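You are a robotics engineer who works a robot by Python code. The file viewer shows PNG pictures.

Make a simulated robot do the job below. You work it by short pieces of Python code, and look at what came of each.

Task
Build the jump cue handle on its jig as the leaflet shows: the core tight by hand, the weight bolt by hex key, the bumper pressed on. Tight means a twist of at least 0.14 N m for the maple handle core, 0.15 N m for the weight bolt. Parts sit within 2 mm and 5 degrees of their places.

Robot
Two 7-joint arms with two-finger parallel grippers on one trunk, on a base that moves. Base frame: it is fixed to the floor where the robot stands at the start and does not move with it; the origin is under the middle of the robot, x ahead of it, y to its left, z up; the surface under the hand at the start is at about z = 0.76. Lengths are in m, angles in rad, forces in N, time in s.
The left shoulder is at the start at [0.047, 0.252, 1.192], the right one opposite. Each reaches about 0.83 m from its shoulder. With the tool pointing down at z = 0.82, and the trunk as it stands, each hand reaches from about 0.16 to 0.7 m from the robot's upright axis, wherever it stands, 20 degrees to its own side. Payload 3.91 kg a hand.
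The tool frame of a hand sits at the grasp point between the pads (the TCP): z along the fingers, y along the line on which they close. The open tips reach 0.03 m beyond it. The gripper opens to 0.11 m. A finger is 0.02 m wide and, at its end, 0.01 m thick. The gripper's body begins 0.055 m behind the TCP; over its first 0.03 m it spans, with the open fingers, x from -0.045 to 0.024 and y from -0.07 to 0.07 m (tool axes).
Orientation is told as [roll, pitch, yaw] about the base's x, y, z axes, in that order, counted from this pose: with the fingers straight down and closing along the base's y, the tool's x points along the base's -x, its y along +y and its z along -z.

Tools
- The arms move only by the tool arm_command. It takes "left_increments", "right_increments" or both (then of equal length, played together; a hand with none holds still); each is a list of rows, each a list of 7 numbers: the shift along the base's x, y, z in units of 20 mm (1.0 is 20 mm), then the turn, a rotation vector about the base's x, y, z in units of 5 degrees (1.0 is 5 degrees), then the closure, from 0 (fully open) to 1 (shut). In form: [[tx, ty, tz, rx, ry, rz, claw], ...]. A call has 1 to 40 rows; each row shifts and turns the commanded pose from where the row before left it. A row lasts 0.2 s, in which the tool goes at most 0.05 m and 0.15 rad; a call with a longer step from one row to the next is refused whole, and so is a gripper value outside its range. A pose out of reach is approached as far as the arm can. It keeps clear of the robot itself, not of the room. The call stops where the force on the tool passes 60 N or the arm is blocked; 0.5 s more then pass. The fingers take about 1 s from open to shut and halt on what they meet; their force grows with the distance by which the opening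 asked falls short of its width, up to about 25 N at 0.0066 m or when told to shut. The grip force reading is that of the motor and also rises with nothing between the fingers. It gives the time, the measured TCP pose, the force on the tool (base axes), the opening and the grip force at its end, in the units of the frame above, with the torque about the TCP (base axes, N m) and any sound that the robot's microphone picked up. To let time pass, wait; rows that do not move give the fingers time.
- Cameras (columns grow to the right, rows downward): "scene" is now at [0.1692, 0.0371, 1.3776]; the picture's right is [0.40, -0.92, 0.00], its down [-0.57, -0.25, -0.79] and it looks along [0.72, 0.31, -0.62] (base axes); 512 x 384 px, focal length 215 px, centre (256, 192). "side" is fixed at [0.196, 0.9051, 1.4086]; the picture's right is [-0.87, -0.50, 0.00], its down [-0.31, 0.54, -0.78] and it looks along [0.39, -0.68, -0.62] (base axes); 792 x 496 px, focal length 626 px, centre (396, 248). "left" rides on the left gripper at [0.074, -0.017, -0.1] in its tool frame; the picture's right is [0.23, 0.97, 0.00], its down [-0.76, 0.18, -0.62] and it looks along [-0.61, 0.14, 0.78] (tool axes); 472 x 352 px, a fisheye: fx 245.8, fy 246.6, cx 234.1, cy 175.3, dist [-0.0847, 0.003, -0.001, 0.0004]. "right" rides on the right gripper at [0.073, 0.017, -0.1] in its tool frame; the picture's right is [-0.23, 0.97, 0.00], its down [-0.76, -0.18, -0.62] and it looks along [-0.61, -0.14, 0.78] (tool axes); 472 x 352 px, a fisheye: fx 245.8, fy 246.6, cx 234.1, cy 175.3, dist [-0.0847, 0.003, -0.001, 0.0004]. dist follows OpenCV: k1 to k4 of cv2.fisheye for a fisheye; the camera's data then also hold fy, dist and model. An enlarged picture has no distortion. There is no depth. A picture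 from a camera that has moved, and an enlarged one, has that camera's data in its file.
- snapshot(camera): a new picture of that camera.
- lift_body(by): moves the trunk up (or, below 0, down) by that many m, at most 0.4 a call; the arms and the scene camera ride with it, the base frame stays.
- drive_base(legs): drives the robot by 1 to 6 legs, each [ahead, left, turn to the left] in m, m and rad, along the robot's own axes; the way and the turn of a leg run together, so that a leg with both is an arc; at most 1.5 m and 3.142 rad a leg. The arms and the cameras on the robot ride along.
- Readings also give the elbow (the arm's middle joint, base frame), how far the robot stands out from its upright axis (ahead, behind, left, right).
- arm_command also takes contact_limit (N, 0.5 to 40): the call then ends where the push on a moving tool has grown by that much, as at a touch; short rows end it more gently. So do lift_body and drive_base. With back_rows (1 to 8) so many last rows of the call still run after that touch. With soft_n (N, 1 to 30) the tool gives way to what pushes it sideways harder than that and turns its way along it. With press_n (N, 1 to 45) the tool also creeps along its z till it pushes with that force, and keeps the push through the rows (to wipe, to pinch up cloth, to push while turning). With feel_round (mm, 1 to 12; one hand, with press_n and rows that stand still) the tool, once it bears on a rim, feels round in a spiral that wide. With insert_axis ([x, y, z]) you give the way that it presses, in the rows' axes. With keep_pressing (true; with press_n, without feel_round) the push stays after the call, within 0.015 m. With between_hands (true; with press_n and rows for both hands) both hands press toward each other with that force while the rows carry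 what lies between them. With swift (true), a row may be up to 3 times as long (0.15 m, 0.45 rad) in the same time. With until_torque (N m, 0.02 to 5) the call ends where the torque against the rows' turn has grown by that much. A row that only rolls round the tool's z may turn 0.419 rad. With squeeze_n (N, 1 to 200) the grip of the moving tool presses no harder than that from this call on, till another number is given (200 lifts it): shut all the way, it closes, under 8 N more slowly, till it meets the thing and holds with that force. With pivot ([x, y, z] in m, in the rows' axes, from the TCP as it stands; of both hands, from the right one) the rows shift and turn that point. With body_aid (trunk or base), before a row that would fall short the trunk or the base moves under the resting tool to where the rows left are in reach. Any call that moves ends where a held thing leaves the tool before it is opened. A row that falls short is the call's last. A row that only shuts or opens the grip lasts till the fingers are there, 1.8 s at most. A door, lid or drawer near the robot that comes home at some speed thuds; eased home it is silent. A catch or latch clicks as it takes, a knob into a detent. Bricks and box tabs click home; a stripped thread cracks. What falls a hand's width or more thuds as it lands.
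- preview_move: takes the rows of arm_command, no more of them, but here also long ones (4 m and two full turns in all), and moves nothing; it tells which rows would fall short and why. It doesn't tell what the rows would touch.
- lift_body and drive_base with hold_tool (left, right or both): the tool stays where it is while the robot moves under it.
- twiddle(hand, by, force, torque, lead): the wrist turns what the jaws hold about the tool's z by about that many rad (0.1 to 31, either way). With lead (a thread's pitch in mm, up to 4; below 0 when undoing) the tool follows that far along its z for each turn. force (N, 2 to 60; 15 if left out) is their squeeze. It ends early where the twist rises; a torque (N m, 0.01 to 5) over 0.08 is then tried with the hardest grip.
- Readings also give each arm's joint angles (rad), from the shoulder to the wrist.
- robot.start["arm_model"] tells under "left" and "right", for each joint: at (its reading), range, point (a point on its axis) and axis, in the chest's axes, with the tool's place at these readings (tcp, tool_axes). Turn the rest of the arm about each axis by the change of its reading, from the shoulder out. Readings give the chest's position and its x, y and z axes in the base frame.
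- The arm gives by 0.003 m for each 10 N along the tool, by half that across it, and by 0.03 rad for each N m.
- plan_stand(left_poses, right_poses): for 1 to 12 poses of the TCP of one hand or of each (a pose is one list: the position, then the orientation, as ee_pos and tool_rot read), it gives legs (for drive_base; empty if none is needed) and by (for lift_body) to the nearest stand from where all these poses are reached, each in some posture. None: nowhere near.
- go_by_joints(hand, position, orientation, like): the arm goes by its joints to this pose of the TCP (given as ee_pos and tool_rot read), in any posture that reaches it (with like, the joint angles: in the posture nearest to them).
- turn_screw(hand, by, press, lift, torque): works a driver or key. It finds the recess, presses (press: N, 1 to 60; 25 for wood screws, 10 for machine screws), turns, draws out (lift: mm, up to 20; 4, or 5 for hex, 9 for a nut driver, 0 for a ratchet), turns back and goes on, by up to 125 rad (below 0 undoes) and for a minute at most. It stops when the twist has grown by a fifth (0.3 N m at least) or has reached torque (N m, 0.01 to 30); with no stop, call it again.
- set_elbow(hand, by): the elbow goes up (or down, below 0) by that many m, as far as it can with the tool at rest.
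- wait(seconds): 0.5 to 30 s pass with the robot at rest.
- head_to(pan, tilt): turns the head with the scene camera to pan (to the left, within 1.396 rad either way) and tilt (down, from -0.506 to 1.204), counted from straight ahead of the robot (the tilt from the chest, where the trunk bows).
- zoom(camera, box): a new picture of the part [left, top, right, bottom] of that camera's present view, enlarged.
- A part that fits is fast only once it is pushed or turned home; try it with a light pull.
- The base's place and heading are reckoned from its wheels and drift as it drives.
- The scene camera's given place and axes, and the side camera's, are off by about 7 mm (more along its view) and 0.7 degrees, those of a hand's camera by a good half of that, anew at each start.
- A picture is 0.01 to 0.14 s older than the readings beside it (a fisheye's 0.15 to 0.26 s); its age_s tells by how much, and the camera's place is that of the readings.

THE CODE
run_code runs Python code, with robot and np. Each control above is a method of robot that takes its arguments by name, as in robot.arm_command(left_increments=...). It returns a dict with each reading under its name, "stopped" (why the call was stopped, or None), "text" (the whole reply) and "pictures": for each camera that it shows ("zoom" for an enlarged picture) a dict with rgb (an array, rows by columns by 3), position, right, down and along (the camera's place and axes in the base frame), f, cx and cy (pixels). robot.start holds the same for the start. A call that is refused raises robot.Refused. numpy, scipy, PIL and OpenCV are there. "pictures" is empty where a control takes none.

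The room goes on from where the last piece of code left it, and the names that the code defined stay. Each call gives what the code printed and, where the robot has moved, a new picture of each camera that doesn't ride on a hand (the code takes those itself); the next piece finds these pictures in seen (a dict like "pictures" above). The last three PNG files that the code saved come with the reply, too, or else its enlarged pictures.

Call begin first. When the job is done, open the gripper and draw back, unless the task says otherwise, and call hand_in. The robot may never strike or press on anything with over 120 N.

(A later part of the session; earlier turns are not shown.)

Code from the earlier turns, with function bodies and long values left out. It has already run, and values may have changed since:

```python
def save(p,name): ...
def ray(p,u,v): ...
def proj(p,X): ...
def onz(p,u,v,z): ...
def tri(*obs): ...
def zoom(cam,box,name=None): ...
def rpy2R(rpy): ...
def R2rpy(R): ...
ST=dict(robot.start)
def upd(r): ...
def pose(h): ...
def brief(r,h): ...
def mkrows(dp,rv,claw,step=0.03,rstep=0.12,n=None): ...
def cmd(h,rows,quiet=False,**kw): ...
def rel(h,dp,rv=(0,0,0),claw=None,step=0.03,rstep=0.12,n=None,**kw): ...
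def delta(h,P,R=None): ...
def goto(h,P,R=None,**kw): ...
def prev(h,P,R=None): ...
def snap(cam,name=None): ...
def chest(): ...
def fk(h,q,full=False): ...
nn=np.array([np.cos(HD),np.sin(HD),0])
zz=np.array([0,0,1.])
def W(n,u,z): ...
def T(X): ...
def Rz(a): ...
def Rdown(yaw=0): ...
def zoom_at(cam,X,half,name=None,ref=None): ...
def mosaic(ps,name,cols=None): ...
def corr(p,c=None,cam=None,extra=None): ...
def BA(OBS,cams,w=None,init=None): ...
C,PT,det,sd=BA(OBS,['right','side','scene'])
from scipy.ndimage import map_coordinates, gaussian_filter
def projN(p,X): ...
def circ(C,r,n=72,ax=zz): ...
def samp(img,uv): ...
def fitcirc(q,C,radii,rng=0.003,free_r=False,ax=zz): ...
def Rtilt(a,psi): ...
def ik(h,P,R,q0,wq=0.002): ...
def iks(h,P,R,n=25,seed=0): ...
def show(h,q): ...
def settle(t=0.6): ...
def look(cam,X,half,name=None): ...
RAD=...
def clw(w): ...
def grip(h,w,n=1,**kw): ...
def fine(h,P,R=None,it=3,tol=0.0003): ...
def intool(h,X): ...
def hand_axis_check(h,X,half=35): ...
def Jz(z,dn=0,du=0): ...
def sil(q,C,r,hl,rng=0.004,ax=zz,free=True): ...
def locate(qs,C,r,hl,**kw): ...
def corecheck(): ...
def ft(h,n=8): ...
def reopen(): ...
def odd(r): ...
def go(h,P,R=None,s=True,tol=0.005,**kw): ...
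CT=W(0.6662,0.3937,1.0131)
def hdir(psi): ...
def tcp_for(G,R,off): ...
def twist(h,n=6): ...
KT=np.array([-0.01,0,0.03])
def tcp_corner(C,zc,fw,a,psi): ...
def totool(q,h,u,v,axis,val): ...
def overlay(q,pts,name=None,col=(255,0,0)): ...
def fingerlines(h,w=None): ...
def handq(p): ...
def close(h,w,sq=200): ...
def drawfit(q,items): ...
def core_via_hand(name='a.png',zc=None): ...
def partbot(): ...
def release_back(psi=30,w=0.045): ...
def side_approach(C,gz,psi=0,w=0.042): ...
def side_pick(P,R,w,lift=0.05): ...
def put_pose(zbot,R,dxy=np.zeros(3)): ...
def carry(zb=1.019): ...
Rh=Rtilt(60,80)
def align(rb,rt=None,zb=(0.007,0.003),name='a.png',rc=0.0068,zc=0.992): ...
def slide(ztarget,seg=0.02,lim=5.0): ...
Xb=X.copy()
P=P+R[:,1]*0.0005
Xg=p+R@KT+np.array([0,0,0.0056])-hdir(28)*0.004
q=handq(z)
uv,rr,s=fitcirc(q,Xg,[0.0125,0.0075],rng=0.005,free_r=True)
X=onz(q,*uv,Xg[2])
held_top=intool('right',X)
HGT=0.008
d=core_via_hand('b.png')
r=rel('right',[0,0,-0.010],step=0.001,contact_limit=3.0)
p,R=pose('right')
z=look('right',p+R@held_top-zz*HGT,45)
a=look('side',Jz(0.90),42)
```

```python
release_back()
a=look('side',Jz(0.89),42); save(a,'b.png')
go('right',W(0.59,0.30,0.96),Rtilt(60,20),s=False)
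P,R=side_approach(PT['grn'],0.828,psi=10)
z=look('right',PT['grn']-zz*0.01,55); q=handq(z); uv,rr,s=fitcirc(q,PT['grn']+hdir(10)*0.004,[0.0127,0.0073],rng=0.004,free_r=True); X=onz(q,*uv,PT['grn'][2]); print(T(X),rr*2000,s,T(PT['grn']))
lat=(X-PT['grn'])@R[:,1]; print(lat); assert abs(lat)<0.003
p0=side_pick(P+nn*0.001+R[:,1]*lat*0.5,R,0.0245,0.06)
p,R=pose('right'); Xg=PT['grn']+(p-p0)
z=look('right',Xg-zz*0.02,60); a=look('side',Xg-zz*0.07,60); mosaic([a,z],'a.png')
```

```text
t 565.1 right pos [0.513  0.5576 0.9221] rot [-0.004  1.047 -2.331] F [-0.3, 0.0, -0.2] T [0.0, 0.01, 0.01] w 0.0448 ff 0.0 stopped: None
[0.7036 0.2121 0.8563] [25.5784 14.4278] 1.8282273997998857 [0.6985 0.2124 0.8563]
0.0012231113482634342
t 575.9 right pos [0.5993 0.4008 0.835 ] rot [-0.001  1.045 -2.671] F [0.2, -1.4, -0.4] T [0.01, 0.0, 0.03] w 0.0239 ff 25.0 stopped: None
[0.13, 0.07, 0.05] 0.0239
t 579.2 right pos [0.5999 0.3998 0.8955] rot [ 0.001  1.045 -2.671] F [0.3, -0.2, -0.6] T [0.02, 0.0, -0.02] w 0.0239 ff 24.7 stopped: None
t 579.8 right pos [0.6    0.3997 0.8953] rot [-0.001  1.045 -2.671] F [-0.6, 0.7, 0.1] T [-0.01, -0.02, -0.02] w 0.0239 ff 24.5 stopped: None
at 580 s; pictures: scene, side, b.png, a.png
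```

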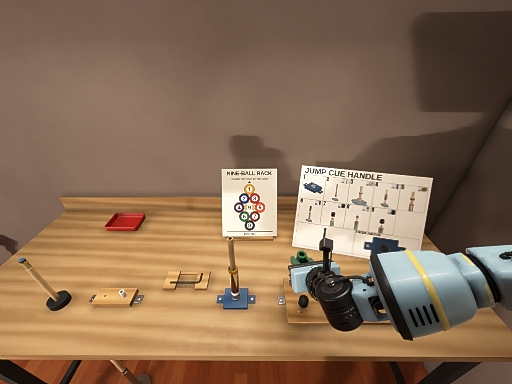

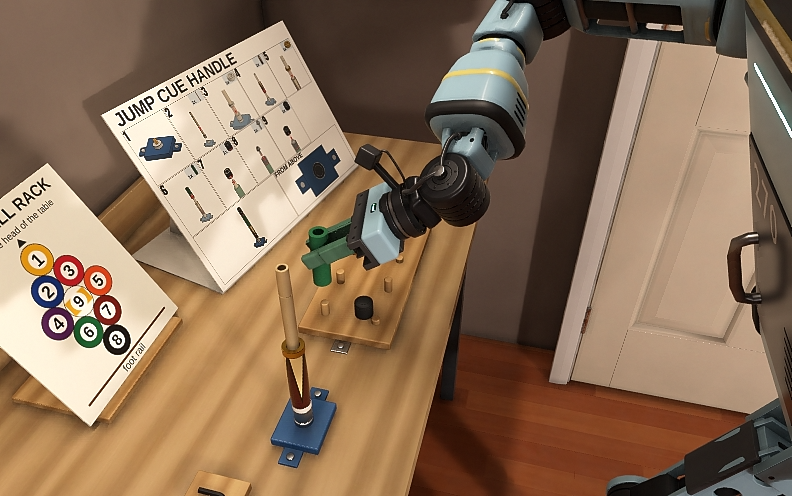

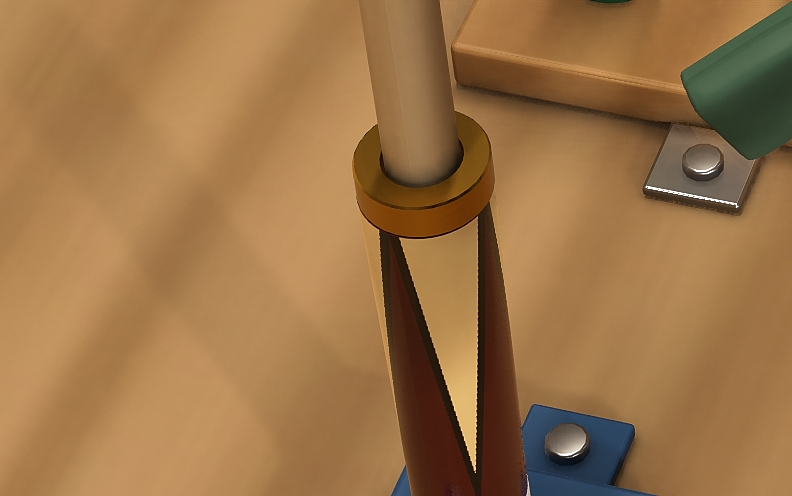

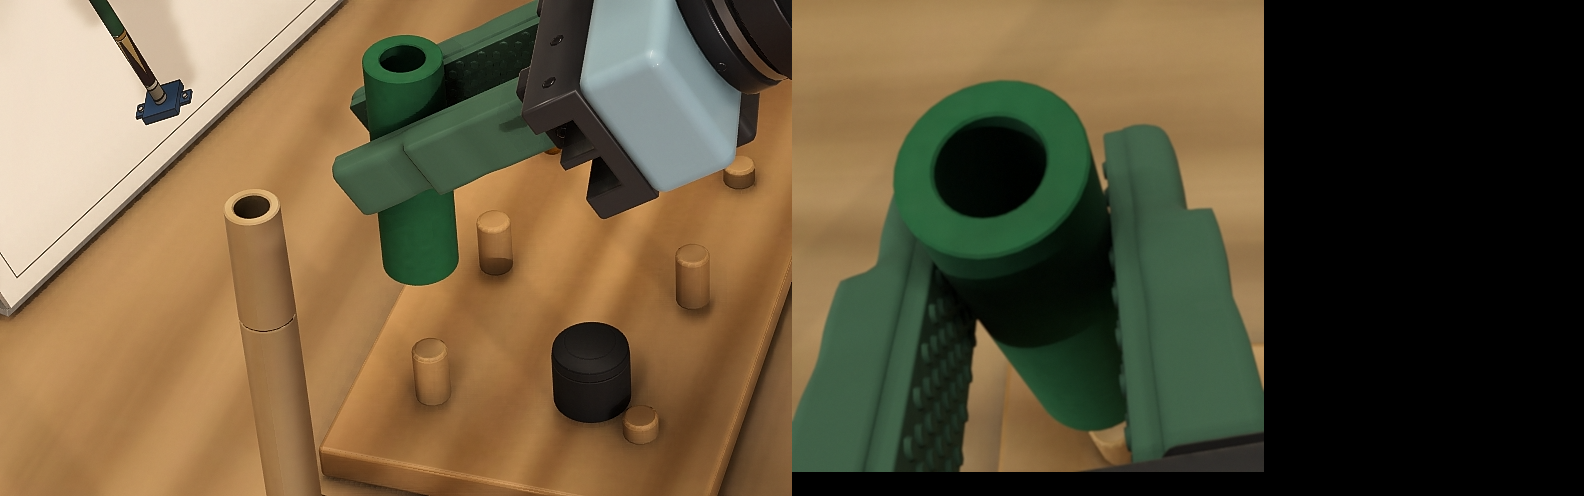

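```python
held_top=intool('right',Xg)+R.T@(hdir(10)*0.002); held_top[1]=0.0003; HGT=0.0843; print(held_top)
CT2=W(0.6672,0.3935,1.0131)
def carry80(zb=1.019):
    p,R=pose('right'); dz=max(0,0.89-partbot())
    go('right',p+[0,0,dz+0.001],R,s=False)
    R_=Rtilt(60,45); go('right',put_pose(1.04,R_,W(0.0,-0.14,0)),R_,s=False)
    go('right',put_pose(1.04,Rh),Rh,s=False,rstep=0.08)
    go('right',put_pose(zb,Rh),Rh,step=0.008)
    print(ST['right_joint angles'],T(np.array(ST['right_elbow'])))
carry80(); d=align(0.0126,0.0127)
```

```text
[ 0.024   0.0003 -0.001 ]
[2.407, 0.281, -2.33, 1.6, 0.513, 0.358, -1.772] [0.4697 0.0098 1.3285]
side part -0.40 (6.9) core 3.50 (3.2)
  top -0.50 (5.5) lean -0.0014 e [-0.891 -0.454  0.   ]
scene part 0.45 (9.5) core -1.00 (2.1)
  top 0.70 (2.7) lean 0.0035 e [ 0.155  -0.9879  0.    ]
move [-4.7457  0.7234  0.    ] gap 7.4
at 586 s; pictures: scene, side, a.png
```

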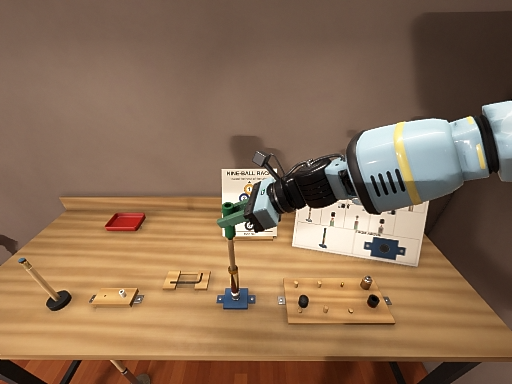

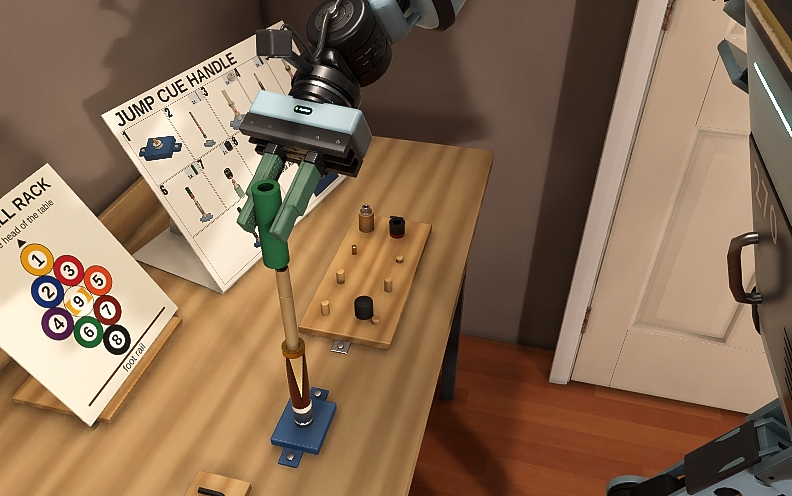

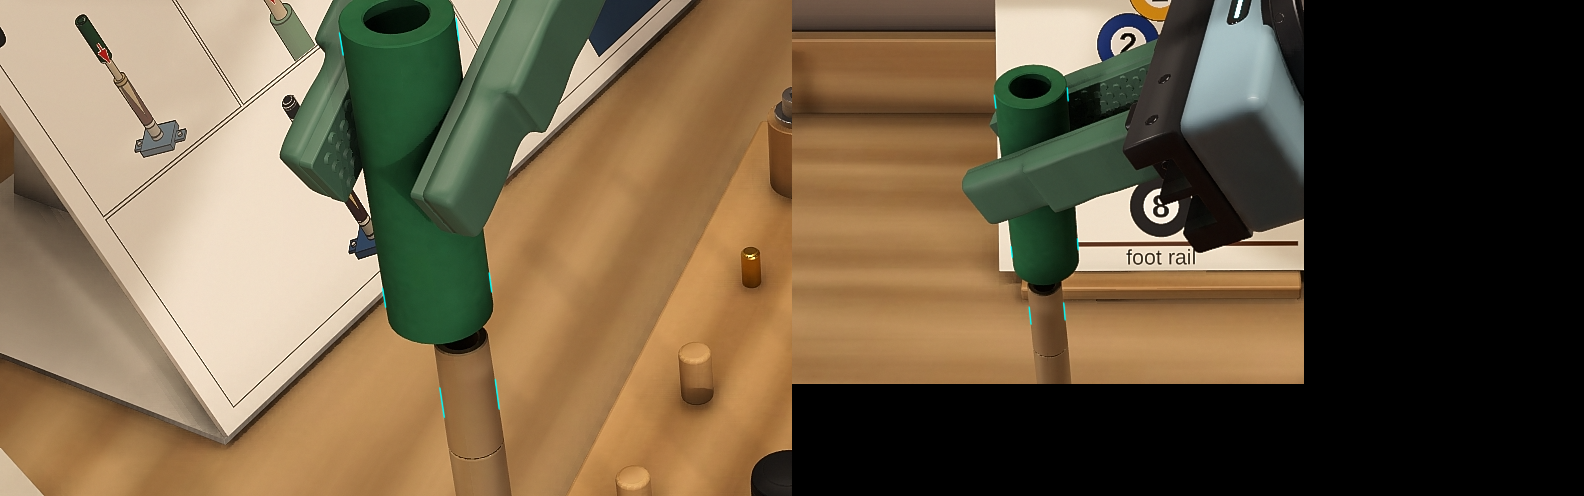

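```python
rel('right',d+[0,0,-0.004],quiet=True,n=3); settle()
for i in range(6):
    d=align(0.0126)
    if np.linalg.norm(d)<0.00045: break
    rel('right',d*0.7,quiet=True); settle()
r=rel('right',[0,0,-0.018],step=0.001,contact_limit=2.5); settle(); brief(ST,'right'); print(partbot(),ST['right_mean force'])
d=align(0.0126,0.0127,zc=0.965,rc=0.007)
```

```text
side part -0.20 (8.8) core -1.30 (3.2)
scene part 0.25 (8.2) core -0.20 (3.3)
move [0.9285 0.6033 0.    ] gap 2.3
side part 0.45 (8.6) core 0.25 (3.3)
scene part 1.00 (9.3) core 0.45 (3.2)
move [-0.0513  0.5488  0.    ] gap 2.4
side part 0.65 (8.5) core 0.90 (3.3)
scene part 0.90 (10.5) core 1.35 (3.0)
move [-0.0467 -0.4636  0.    ] gap 3.5
side part 0.65 (8.5) core 0.90 (3.3)
scene part 0.90 (10.5) core 1.35 (3.0)
move [-0.0467 -0.4636  0.    ] gap 3.5
side part -0.05 (8.7) core -0.25 (3.3)
scene part -0.55 (9.3) core -1.15 (3.2)
move [-0.0741  0.5957  0.    ] gap 1.9
side part 0.15 (8.4) core -0.45 (3.4)
scene part 1.05 (9.3) core 1.65 (3.4)
move [ 0.9003 -0.4601  0.    ] gap 3.4
t 597.9 right pos [0.5246 0.5594 1.0606] rot [ 0.003  1.047 -1.443] F [-0.7, 0.5, 0.0] T [0.01, 0.01, -0.02] w 0.0239 ff 24.8 stopped: None
t 598.5 right pos [0.5246 0.5594 1.0606] rot [ 0.003  1.047 -1.443] F [-0.5, 0.2, -0.3] T [-0.01, 0.02, 0.0] w 0.0239 ff 24.8 stopped: None
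0.9975823133668811 [-0.42, -0.13, -0.1]
side part 0.20 (8.9) core 0.40 (2.4)
  top 0.10 (5.4) lean -0.0014 e [-0.8939 -0.4482  0.    ]
scene part 1.10 (6.3) core 0.70 (1.8)
  top 1.35 (3.8) lean 0.0035 e [ 0.1592 -0.9872  0.    ]
move [-0.3949  0.3415  0.    ] gap -15.5
at 599 s; pictures: scene, side, a.png
```

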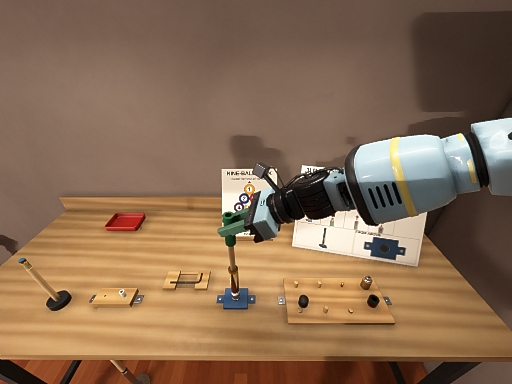

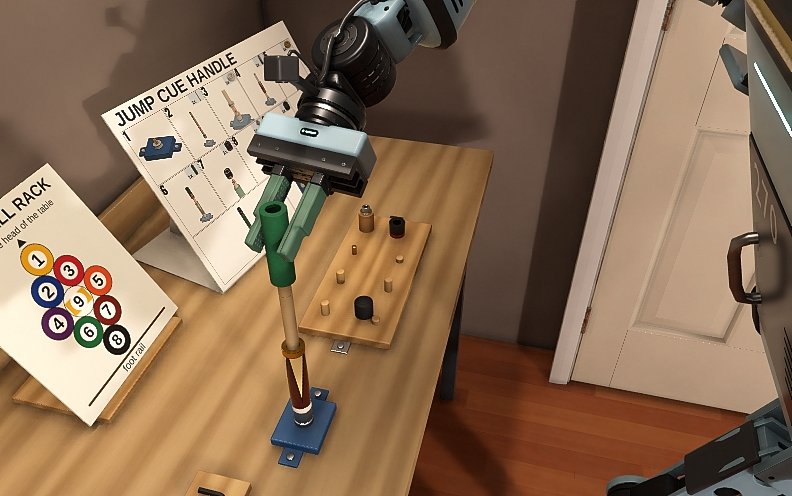

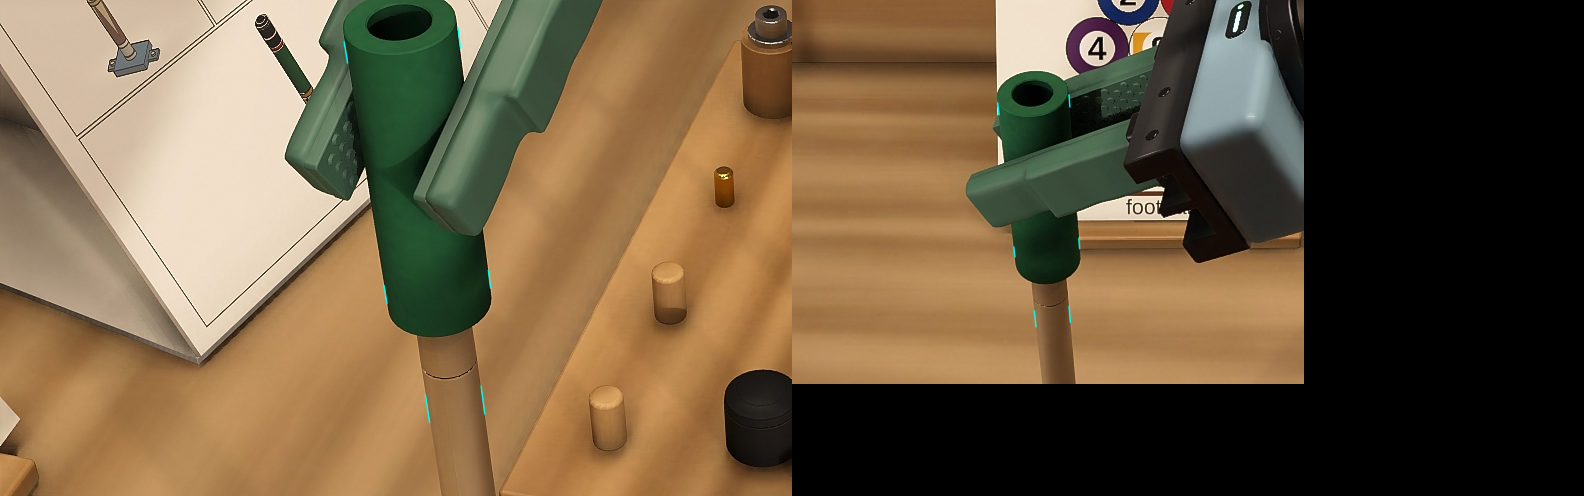

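```python
rel('right',d*0.6,quiet=True)
slide(0.904)
r=rel('right',[0,0,-0.010],step=0.001,contact_limit=3.5); settle(); print(partbot(),ST['right_mean force'])
assert r['stopped'] and partbot()<0.908
grip('right',0.045); settle(0.5)
p,R=pose('right'); go('right',p+[0,0,0.02]-hdir(80)*0.07,R,s=False); go('right',W(0.63,0.2,1.02),Rtilt(60,70))
print(ST['right_joint angles'])
z=look('scene',Jz(0.90),55); a=look('side',Jz(0.90),90); mosaic([a,z],'a.png')
```

```text
bot 0.9770 [0.6633 0.3834 1.04  ] F [-0.  -0.1 -0.4] T [-0.03 -0.01  0.01]  0.0239 []
bot 0.9562 [0.6647 0.3832 1.0192] F [-0.4 -0.3 -0.6] T [-0.01  0.   -0.02]  0.0239 []
bot 0.9375 [0.664  0.3832 1.0006] F [-1.5  0.2  0.8] T [-0.01  0.08  0.03]  0.0239 []
bot 0.9182 [0.6633 0.3838 0.9812] F [-0.2 -0.5 -0.4] T [-0.   -0.01  0.  ]  0.0239 []
bot 0.9075 [0.6634 0.3839 0.9705] F [-0.2 -0.4 -0.1] T [-0.01  0.02  0.  ]  0.0239 []
t 610.0 right pos [0.5242 0.5595 0.9667] rot [ 0.006  1.046 -1.441] F [0.6, 0.7, 2.0] T [-0.02, -0.04, -0.01] w 0.0239 ff 24.9 stopped: stopped in row 7 (right hand): the force on the tool changed by as much as was asked; the commanded pose now lies on the row's line, as far along as the tool got
0.9036716498229557 [0.16, 0.24, 0.67]
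t 611.2 right pos [0.5241 0.5594 0.9666] rot [ 0.004  1.045 -1.443] F [0.5, 0.2, -0.6] T [0.01, 0.01, 0.03] w 0.0452 ff 0.1 stopped: None
[2.351, 0.812, -2.44, 1.93, 0.389, 0.243, -1.979]
at 615 s; pictures: scene, side, a.png
```

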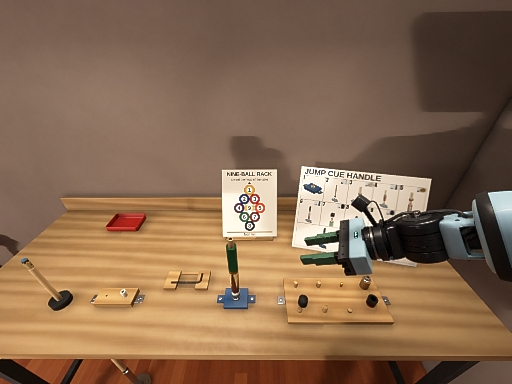

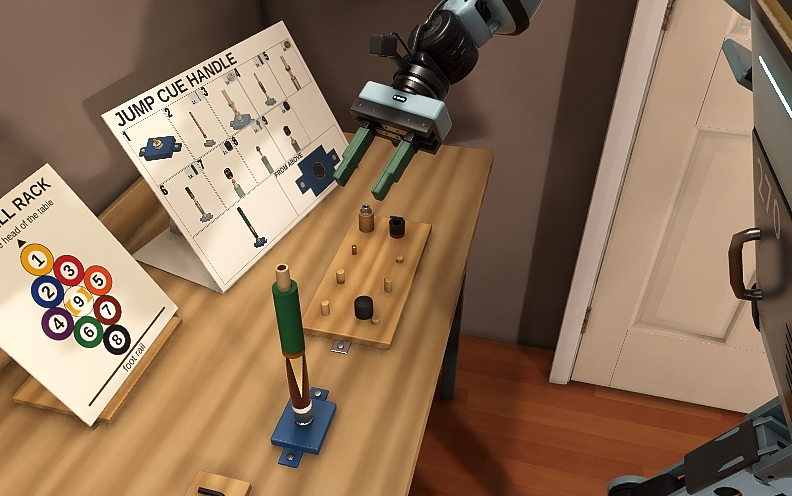

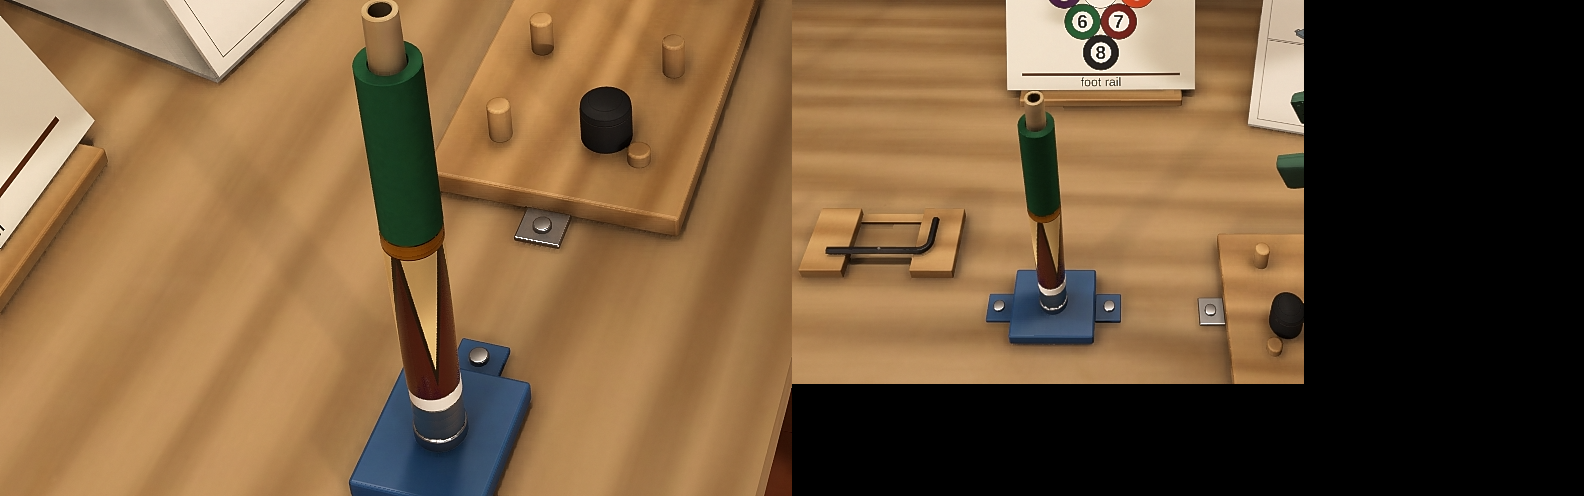

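```python
def joints_to(h,P,R,like,dry=False):
    q0=np.array(ST[h+'_joint angles']); q1,e=ik(h,P,R,np.array(like)); print('ik err',round(e,4)); show(h,q1)
    for s in np.linspace(0,1,7):
        P_,R_,pts=fk(h,q0+(q1-q0)*s,True); print('  ',np.round(T(P_),3),np.round(T(R_[:,2]),2),'elbow',np.round(T(pts[3]),3))
    if dry: return
    r=upd(robot.go_by_joints(hand=h,position=[float(x) for x in P],orientation=[float(x) for x in R2rpy(R)],like=[float(x) for x in q1])); print(odd(r)); settle(); brief(ST,h); print(ST[h+'_joint angles'])
go('right',W(0.62,0.10,1.03),Rtilt(30,70))
print(ST['right_joint angles'])
joints_to('right',W(0.62,0.08,1.02),Rdown(-0.6),[1.95,0.8,-1.6,1.8,-1.5,1.55,-1.5],dry=True)
```

```text
[2.688, 0.836, -2.58, 1.916, -0.805, 0.628, -0.752]
ik err 0.0
[ 2.    0.86 -1.59  1.79 -1.53  1.59 -1.61] margin 0.42 elbow [ 0.413 -0.149  1.204] wrist [0.62 0.08 1.21]
   [0.618 0.099 1.029] [ 0.18  0.47 -0.86] elbow [ 0.362 -0.154  1.332]
   [0.608 0.114 1.022] [ 0.08  0.42 -0.9 ] elbow [ 0.377 -0.152  1.313]
   [0.603 0.12  1.017] [ 0.02  0.35 -0.94] elbow [ 0.39  -0.15   1.293]
   [0.603 0.12  1.015] [-0.01  0.27 -0.96] elbow [ 0.4   -0.149  1.272]
   [0.606 0.113 1.015] [-0.02  0.18 -0.98] elbow [ 0.407 -0.149  1.25 ]
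   [0.613 0.099 1.017] [-0.01  0.09 -1.  ] elbow [ 0.411 -0.149  1.227]
   [0.62 0.08 1.02] [-0.  0. -1.] elbow [ 0.413 -0.149  1.204]
at 617 s; pictures: scene, side
```

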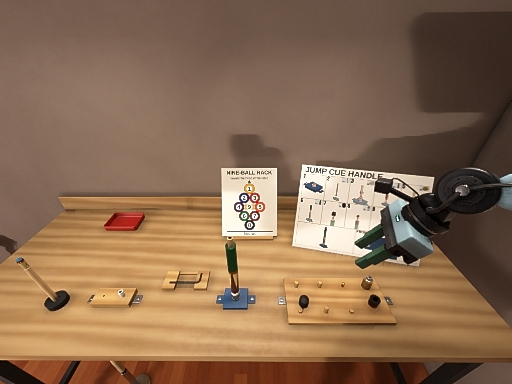

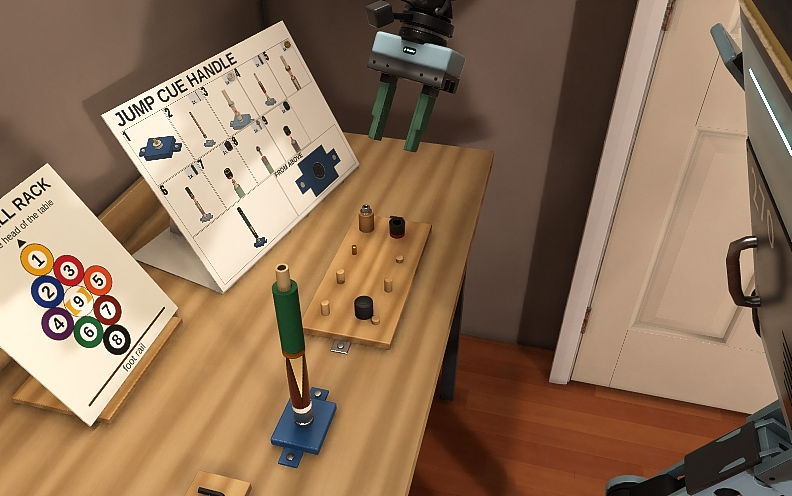

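```python
joints_to('right',W(0.62,0.08,1.02),Rdown(-0.6),[1.95,0.8,-1.6,1.8,-1.5,1.55,-1.5])
Xc=PT['cap'].copy()
go('right',Xc+[0,0,0.12],Rdown(0),s=False)
go('right',Xc+[0,0,0.04],Rdown(0),step=0.02); print(ST['right_joint angles'],T(np.array(ST['right_elbow'])))
z=look('right',Xc,40); q=handq(z); uv,rr,s=fitcirc(q,Xc,RAD['cap'],rng=0.004,free_r=True); X=onz(q,*uv,Xc[2]); print(T(X),rr*2000,s,T(Xc),intool('right',X))
a=look('side',Xc,42); mosaic([overlay(corr(a),fingerlines('right')),drawfit(q,[(X,0.0135)])],'a.png')
```

```text
ik err 0.0
[ 2.    0.86 -1.59  1.79 -1.53  1.59 -1.61] margin 0.42 elbow [ 0.413 -0.149  1.204] wrist [0.62 0.08 1.21]
   [0.618 0.099 1.029] [ 0.18  0.47 -0.86] elbow [ 0.362 -0.154  1.332]
   [0.608 0.114 1.022] [ 0.08  0.42 -0.9 ] elbow [ 0.377 -0.152  1.313]
   [0.603 0.12  1.017] [ 0.02  0.35 -0.94] elbow [ 0.39  -0.15   1.293]
   [0.603 0.12  1.015] [-0.01  0.27 -0.96] elbow [ 0.4   -0.149  1.272]
   [0.606 0.113 1.015] [-0.02  0.18 -0.98] elbow [ 0.407 -0.149  1.25 ]
   [0.613 0.099 1.017] [-0.01  0.09 -1.  ] elbow [ 0.411 -0.149  1.227]
   [0.62 0.08 1.02] [-0.  0. -1.] elbow [ 0.413 -0.149  1.204]
[]
t 620.1 right pos [0.5697 0.2562 1.0194] rot [ 0.003  0.    -0.308] F [0.5, 0.1, -0.3] T [-0.03, -0.01, -0.04] w 0.0452 ff 0.0 stopped: None
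[1.96, 0.86, -1.555, 1.794, -1.546, 1.6, -1.604]
[1.665, 0.89, -1.679, 1.541, -1.738, 1.251, -2.454] [ 0.3994 -0.1576  1.1275]
[0.6419 0.0053 0.7963] [26.7992 14.5506] 1.4225765928922642 [0.6416 0.0051 0.7963] [-0.0004  0.001   0.0419]
at 624 s; pictures: scene, side, a.png
```

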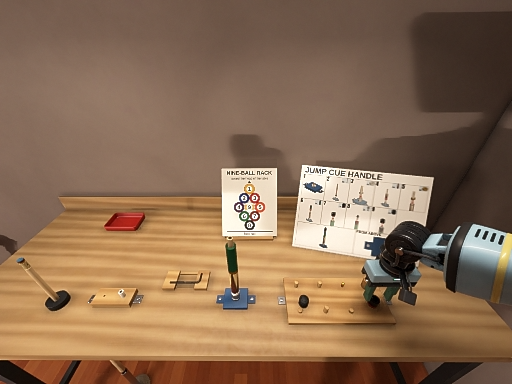

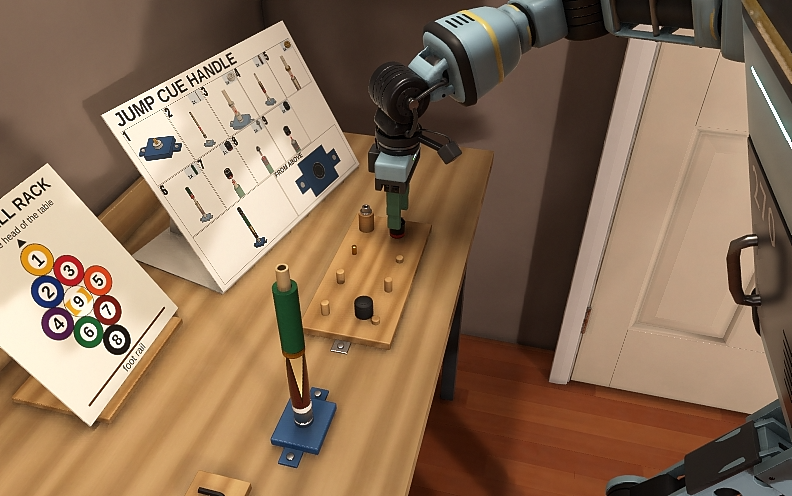

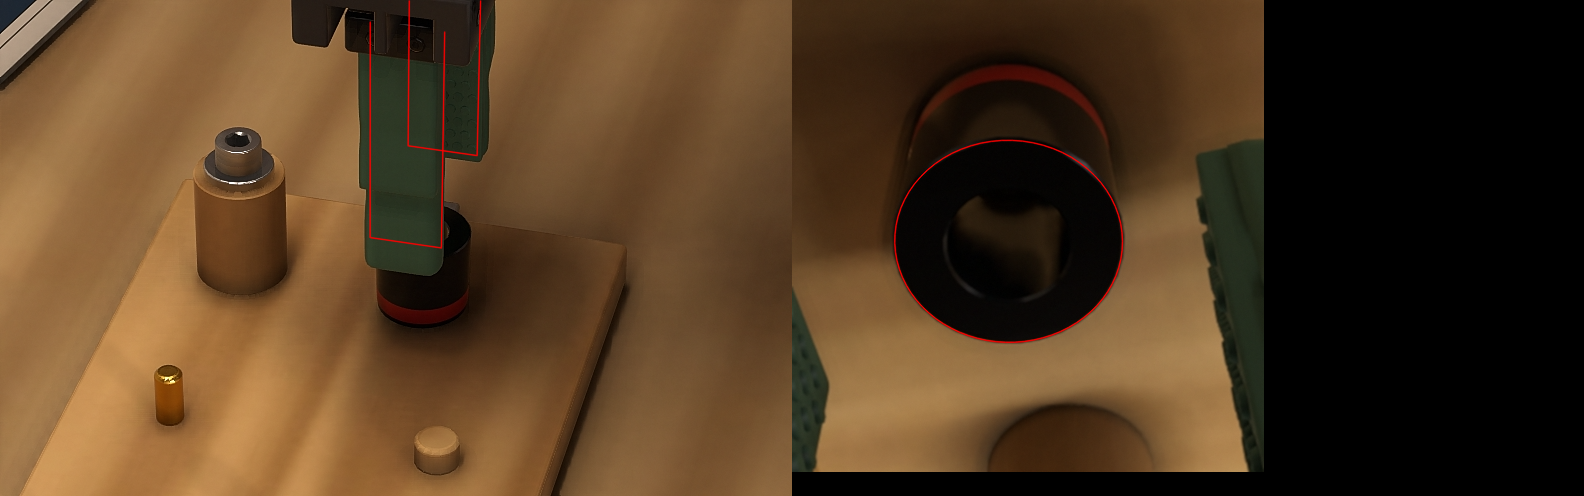

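```python
p,R=pose('right'); go('right',np.r_[X[:2],0.8163],Rdown(0),step=0.008)
close('right',0.026); settle(0.5); print(ST['right_mean force'],ST['right_width']); p0,_=pose('right')
r=rel('right',[0,0,0.04],step=0.005,contact_limit=6); settle(); brief(ST,'right')
p,R=pose('right'); Xg=Xc+(p-p0)
z=look('right',Xg,40); q=handq(z); uv,rr,s=fitcirc(q,Xg,RAD['cap'],rng=0.004); X=onz(q,*uv,Xg[2]); print(s,intool('right',X))
save(z,'b.png')
held_top=intool('right',X); HGT=0.0243
Rd=Rdown(-0.47)
go('right',W(0.64,0.05,1.0),Rdown(0),s=False); go('right',put_pose(1.045,Rd,W(0,-0.12,0)),Rd,s=False); go('right',put_pose(1.04,Rd),Rd,s=False); go('right',put_pose(1.019,Rd),Rd,step=0.008)
d=align(0.0133,zb=(0.003,0.002),zc=1.001,rc=0.0067)
```

```text
t 627.8 right pos [0.6118 0.1924 0.8154] rot [-0.009  0.004  0.286] F [0.1, -0.4, 0.9] T [-0.02, 0.0, 0.0] w 0.0262 ff 24.1 stopped: None
[0.15, 0.12, 0.29] 0.0262
t 630.3 right pos [0.6124 0.1927 0.8567] rot [-0.009  0.005  0.287] F [0.6, 0.8, -0.9] T [-0.01, -0.02, -0.02] w 0.0262 ff 24.4 stopped: None
t 630.9 right pos [0.6126 0.1925 0.8565] rot [-0.01   0.007  0.287] F [0.1, -0.2, 0.2] T [0.01, -0.06, 0.04] w 0.0262 ff 24.4 stopped: None
1.1128531784764801 [0.001  0.0005 0.0191]
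side part -3.05 (0.8) core 0.45 (3.4)
scene part 0.85 (2.4) core -0.70 (1.6)
move [-4.3564  0.8784  0.    ] gap 7.0
at 637 s; pictures: scene, side, b.png, a.png
```

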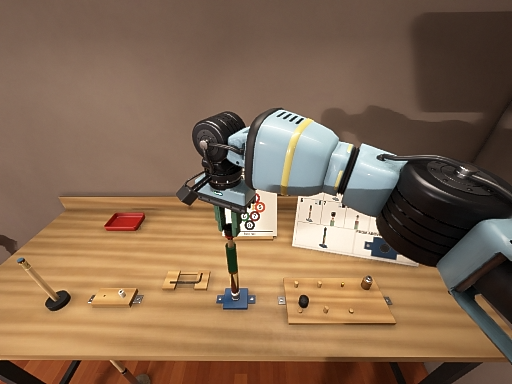

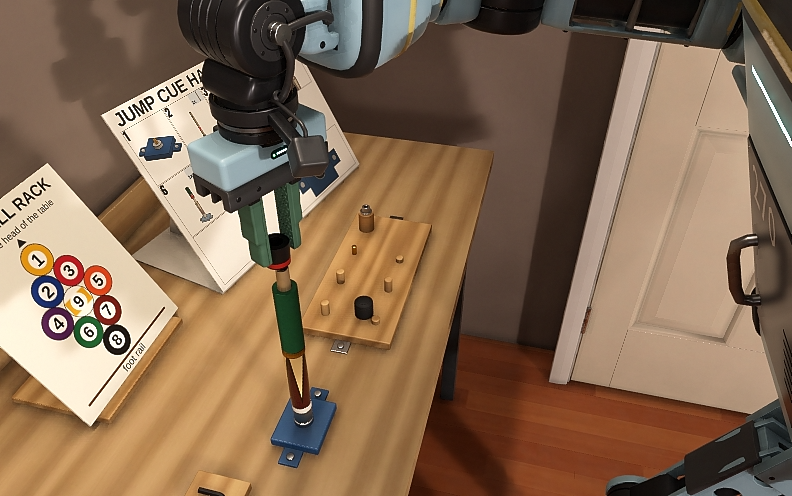

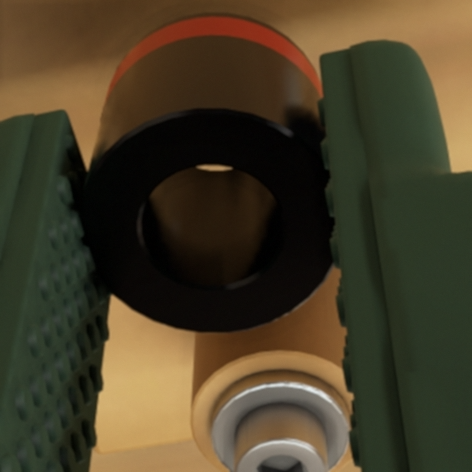

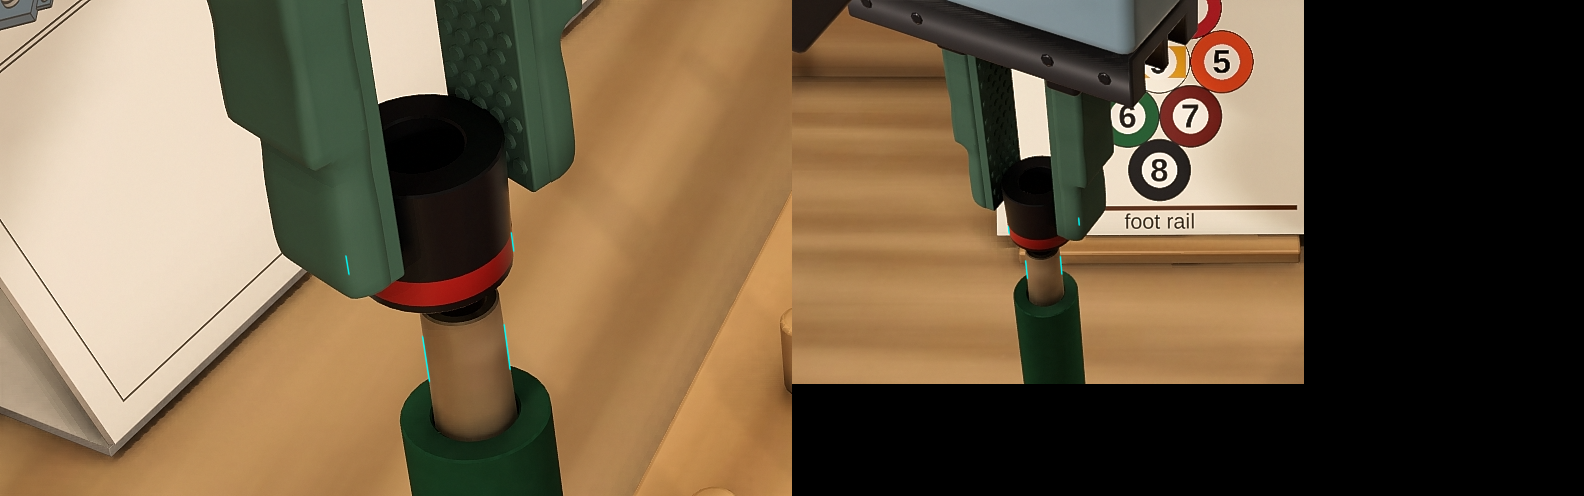

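```python
def edge1(q,C,r,hl,sg,rng=0.004):
    img=np.sqrt(gaussian_filter(np.asarray(q['rgb'],float),(0.6,0.6,0))+2)
    v=C-q['position']; e=np.cross(v,zz); e/=np.linalg.norm(e); px=np.linalg.norm(v)/q['f']*0.8
    s=sg*r+np.arange(-rng,rng,0.00004); t=np.linspace(-hl,hl,15); P=C+s[:,None,None]*e+t[None,:,None]*zz
    g=np.sqrt(np.linalg.norm(samp(img,projN(q,P+e*px))-samp(img,projN(q,P-e*px)),axis=-1)+0.01).mean(1); k=np.argmax(g)
    return s[k]-sg*r,e,r,g[k]
def align1(rb,zb,rc,zc,name='a.png',sgs=(1,-1),hc=0.004):
    p,R=pose('right'); top=p+R@held_top; bot=top-zz*HGT
    qa=corr(look('side',bot,42)); qz=corr(look('scene',bot,32)); A=[];b=[];lines={0:[],1:[]}
    for i,q in enumerate((qa,qz)):
        Cb=bot+zz*zb[0]; ob,e,r1,s1=edge1(q,Cb,rb,zb[1],sgs[i])
        Cc=np.r_[CT[:2],zc]; oc,e2,r2,s2=sil(q,Cc,rc,hc,rng=0.002,free=False); oc+= (Cc-bot)@e
        A.append(e[:2]); b.append(oc-ob); print(['side','scene'][i],'part %.2f (%.1f) core %.2f (%.1f)'%(ob*1e3,s1,oc*1e3,s2))
        lines[i].append([Cb+e*(ob+sgs[i]*rb)-zz*zb[1],Cb+e*(ob+sgs[i]*rb)+zz*zb[1]])
        for sg in(-1,1): lines[i].append([np.r_[bot[:2],zc]+e*(oc+sg*rc)-zz*hc,np.r_[bot[:2],zc]+e*(oc+sg*rc)+zz*hc])
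    d=np.r_[np.linalg.solve(np.array(A),np.array(b)),0]; print('move',T(d)*1000,'bot %.4f'%bot[2])
    mosaic([overlay(qa,lines[0],col=(0,255,255)),overlay(qz,lines[1],col=(0,255,255))],name); return d
rel('right',d+[0,0,-0.003],quiet=True,n=3); settle()
for i in range(5):
    d=align1(0.0134,(0.004,0.002),0.0067,1.001)
    if np.linalg.norm(d)<0.0006: break
    rel('right',d*0.6,quiet=True); settle()
```

```text
side part -3.56 (1.8) core -3.07 (3.3)
scene part 0.28 (1.7) core 0.12 (1.5)
move [-0.5781  0.0697  0.    ] bot 1.0172
at 639 s; pictures: scene, side, a.png
```

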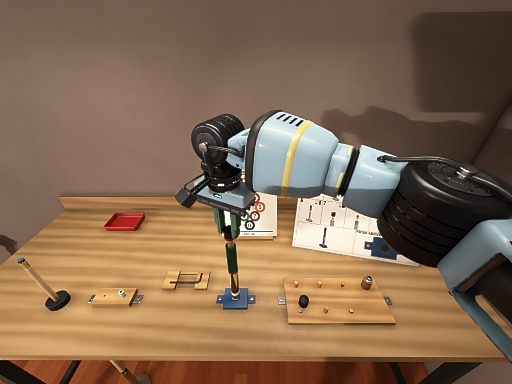

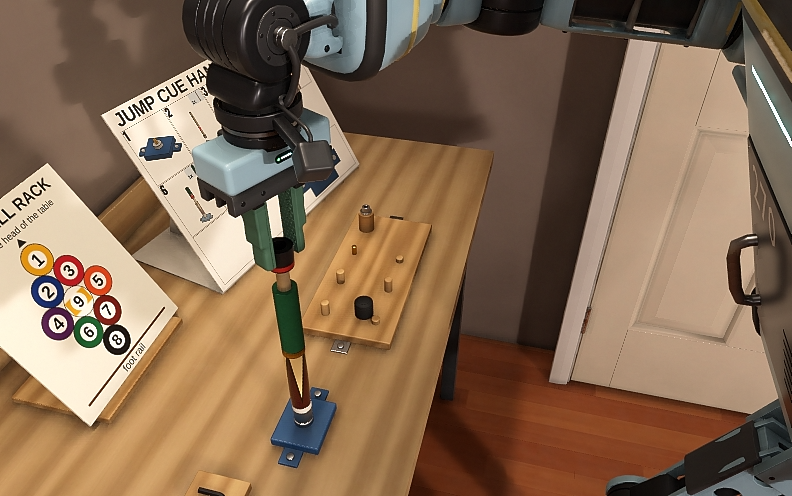

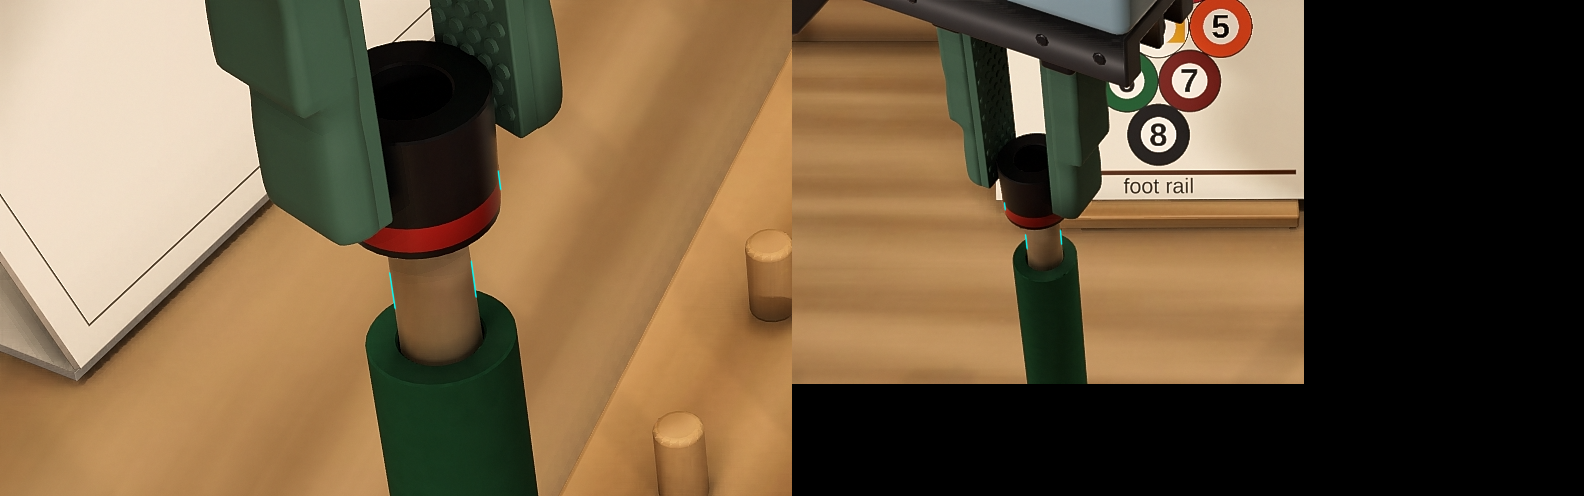

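```python
r=rel('right',d*0.5+[0,0,-0.003],n=3,contact_limit=2.5)
if not r['stopped']: r=rel('right',[0,0,-0.030],step=0.001,contact_limit=3.0)
settle(); print(partbot(),ST['right_mean force'],T(pose('right')[0]))
a=look('side',Jz(1.0),42); z=look('scene',Jz(1.0),32); mosaic([a,z],'a.png')
```

```text
t 639.9 right pos [0.5216 0.5679 1.0569] rot [ 0.002  0.002 -0.174] F [-0.1, -0.4, 0.1] T [0.0, 0.0, -0.02] w 0.0262 ff 24.8 stopped: None
t 643.9 right pos [0.5208 0.5695 1.0425] rot [ 0.     0.    -0.174] F [0.8, -0.4, -0.4] T [-0.01, -0.03, -0.01] w 0.0262 ff 25.0 stopped: stopped in row 17 (right hand): the force on the tool changed by as much as was asked; the commanded pose now lies on the row's line, as far along as the tool got
0.9992289124739007 [1.36, -0.87, 0.17] [0.6634 0.3942 1.0426]
at 645 s; pictures: scene, side, a.png
```

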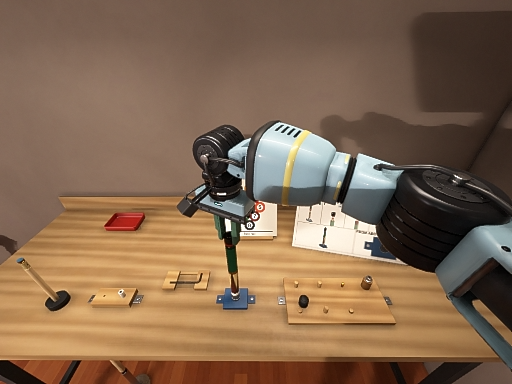

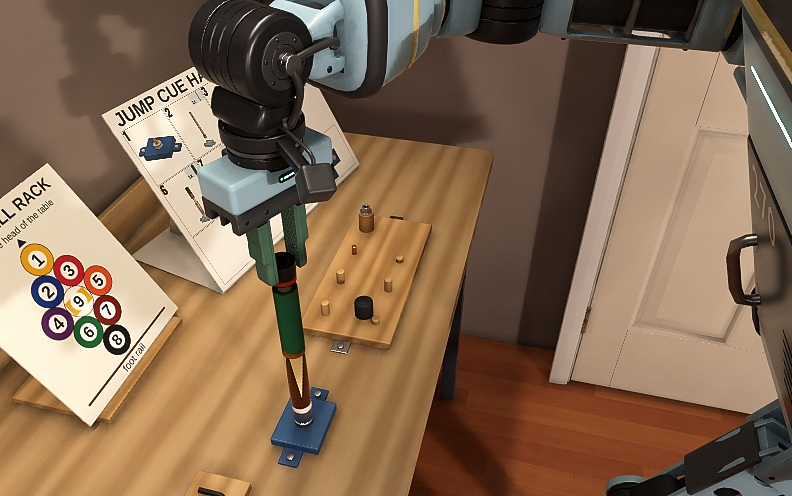

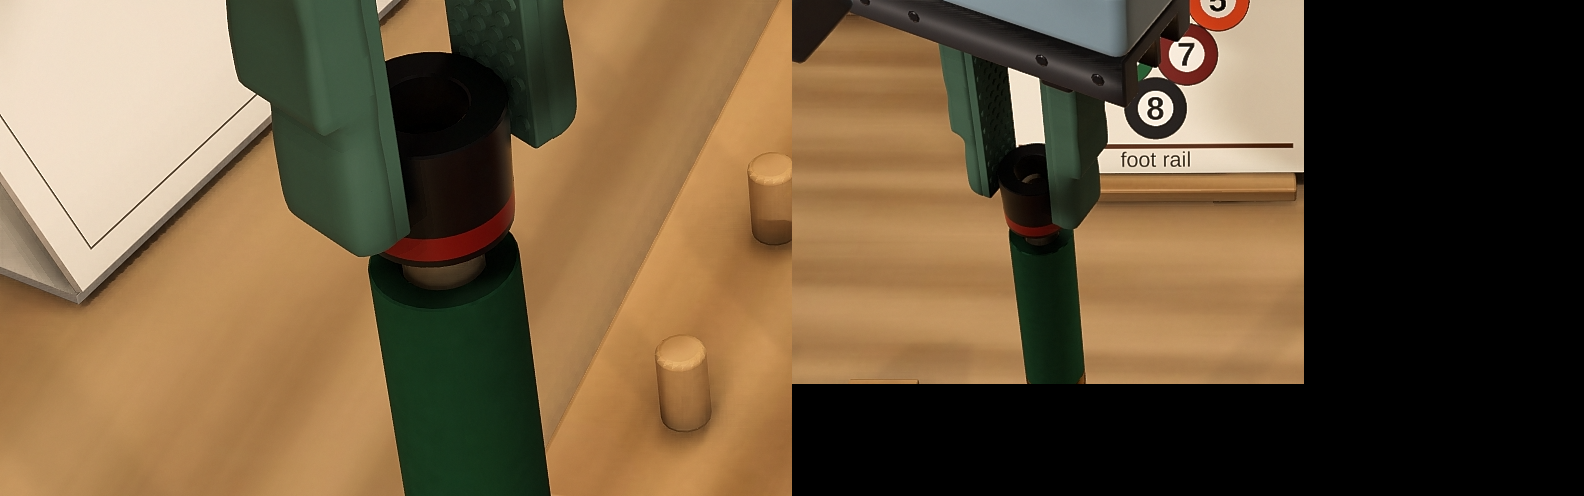

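```python
for i in range(4):
    F=np.array(ST['right_mean force']); rel('right',F*[1,1,0]*0.0003,quiet=True)
    r=rel('right',[0,0,-(partbot()-0.985)],step=0.001,contact_limit=4.0); settle(); print(partbot(),ST['right_mean force'],T(pose('right')[0]))
    if partbot()<0.9905: break
a=look('side',Jz(1.0),42); z=look('scene',Jz(1.0),32); mosaic([a,z],'a.png')
```

```text
t 648.2 right pos [0.5207 0.5685 1.0326] rot [ 0.     0.002 -0.174] F [1.2, -1.1, 0.7] T [0.01, -0.05, 0.03] w 0.0262 ff 24.7 stopped: stopped in row 14 (right hand): the force on the tool changed by as much as was asked; the commanded pose now lies on the row's line, as far along as the tool got
0.9892329373463915 [0.41, -0.28, 0.18] [0.6632 0.3933 1.0326]
at 649 s; pictures: scene, side, a.png
```

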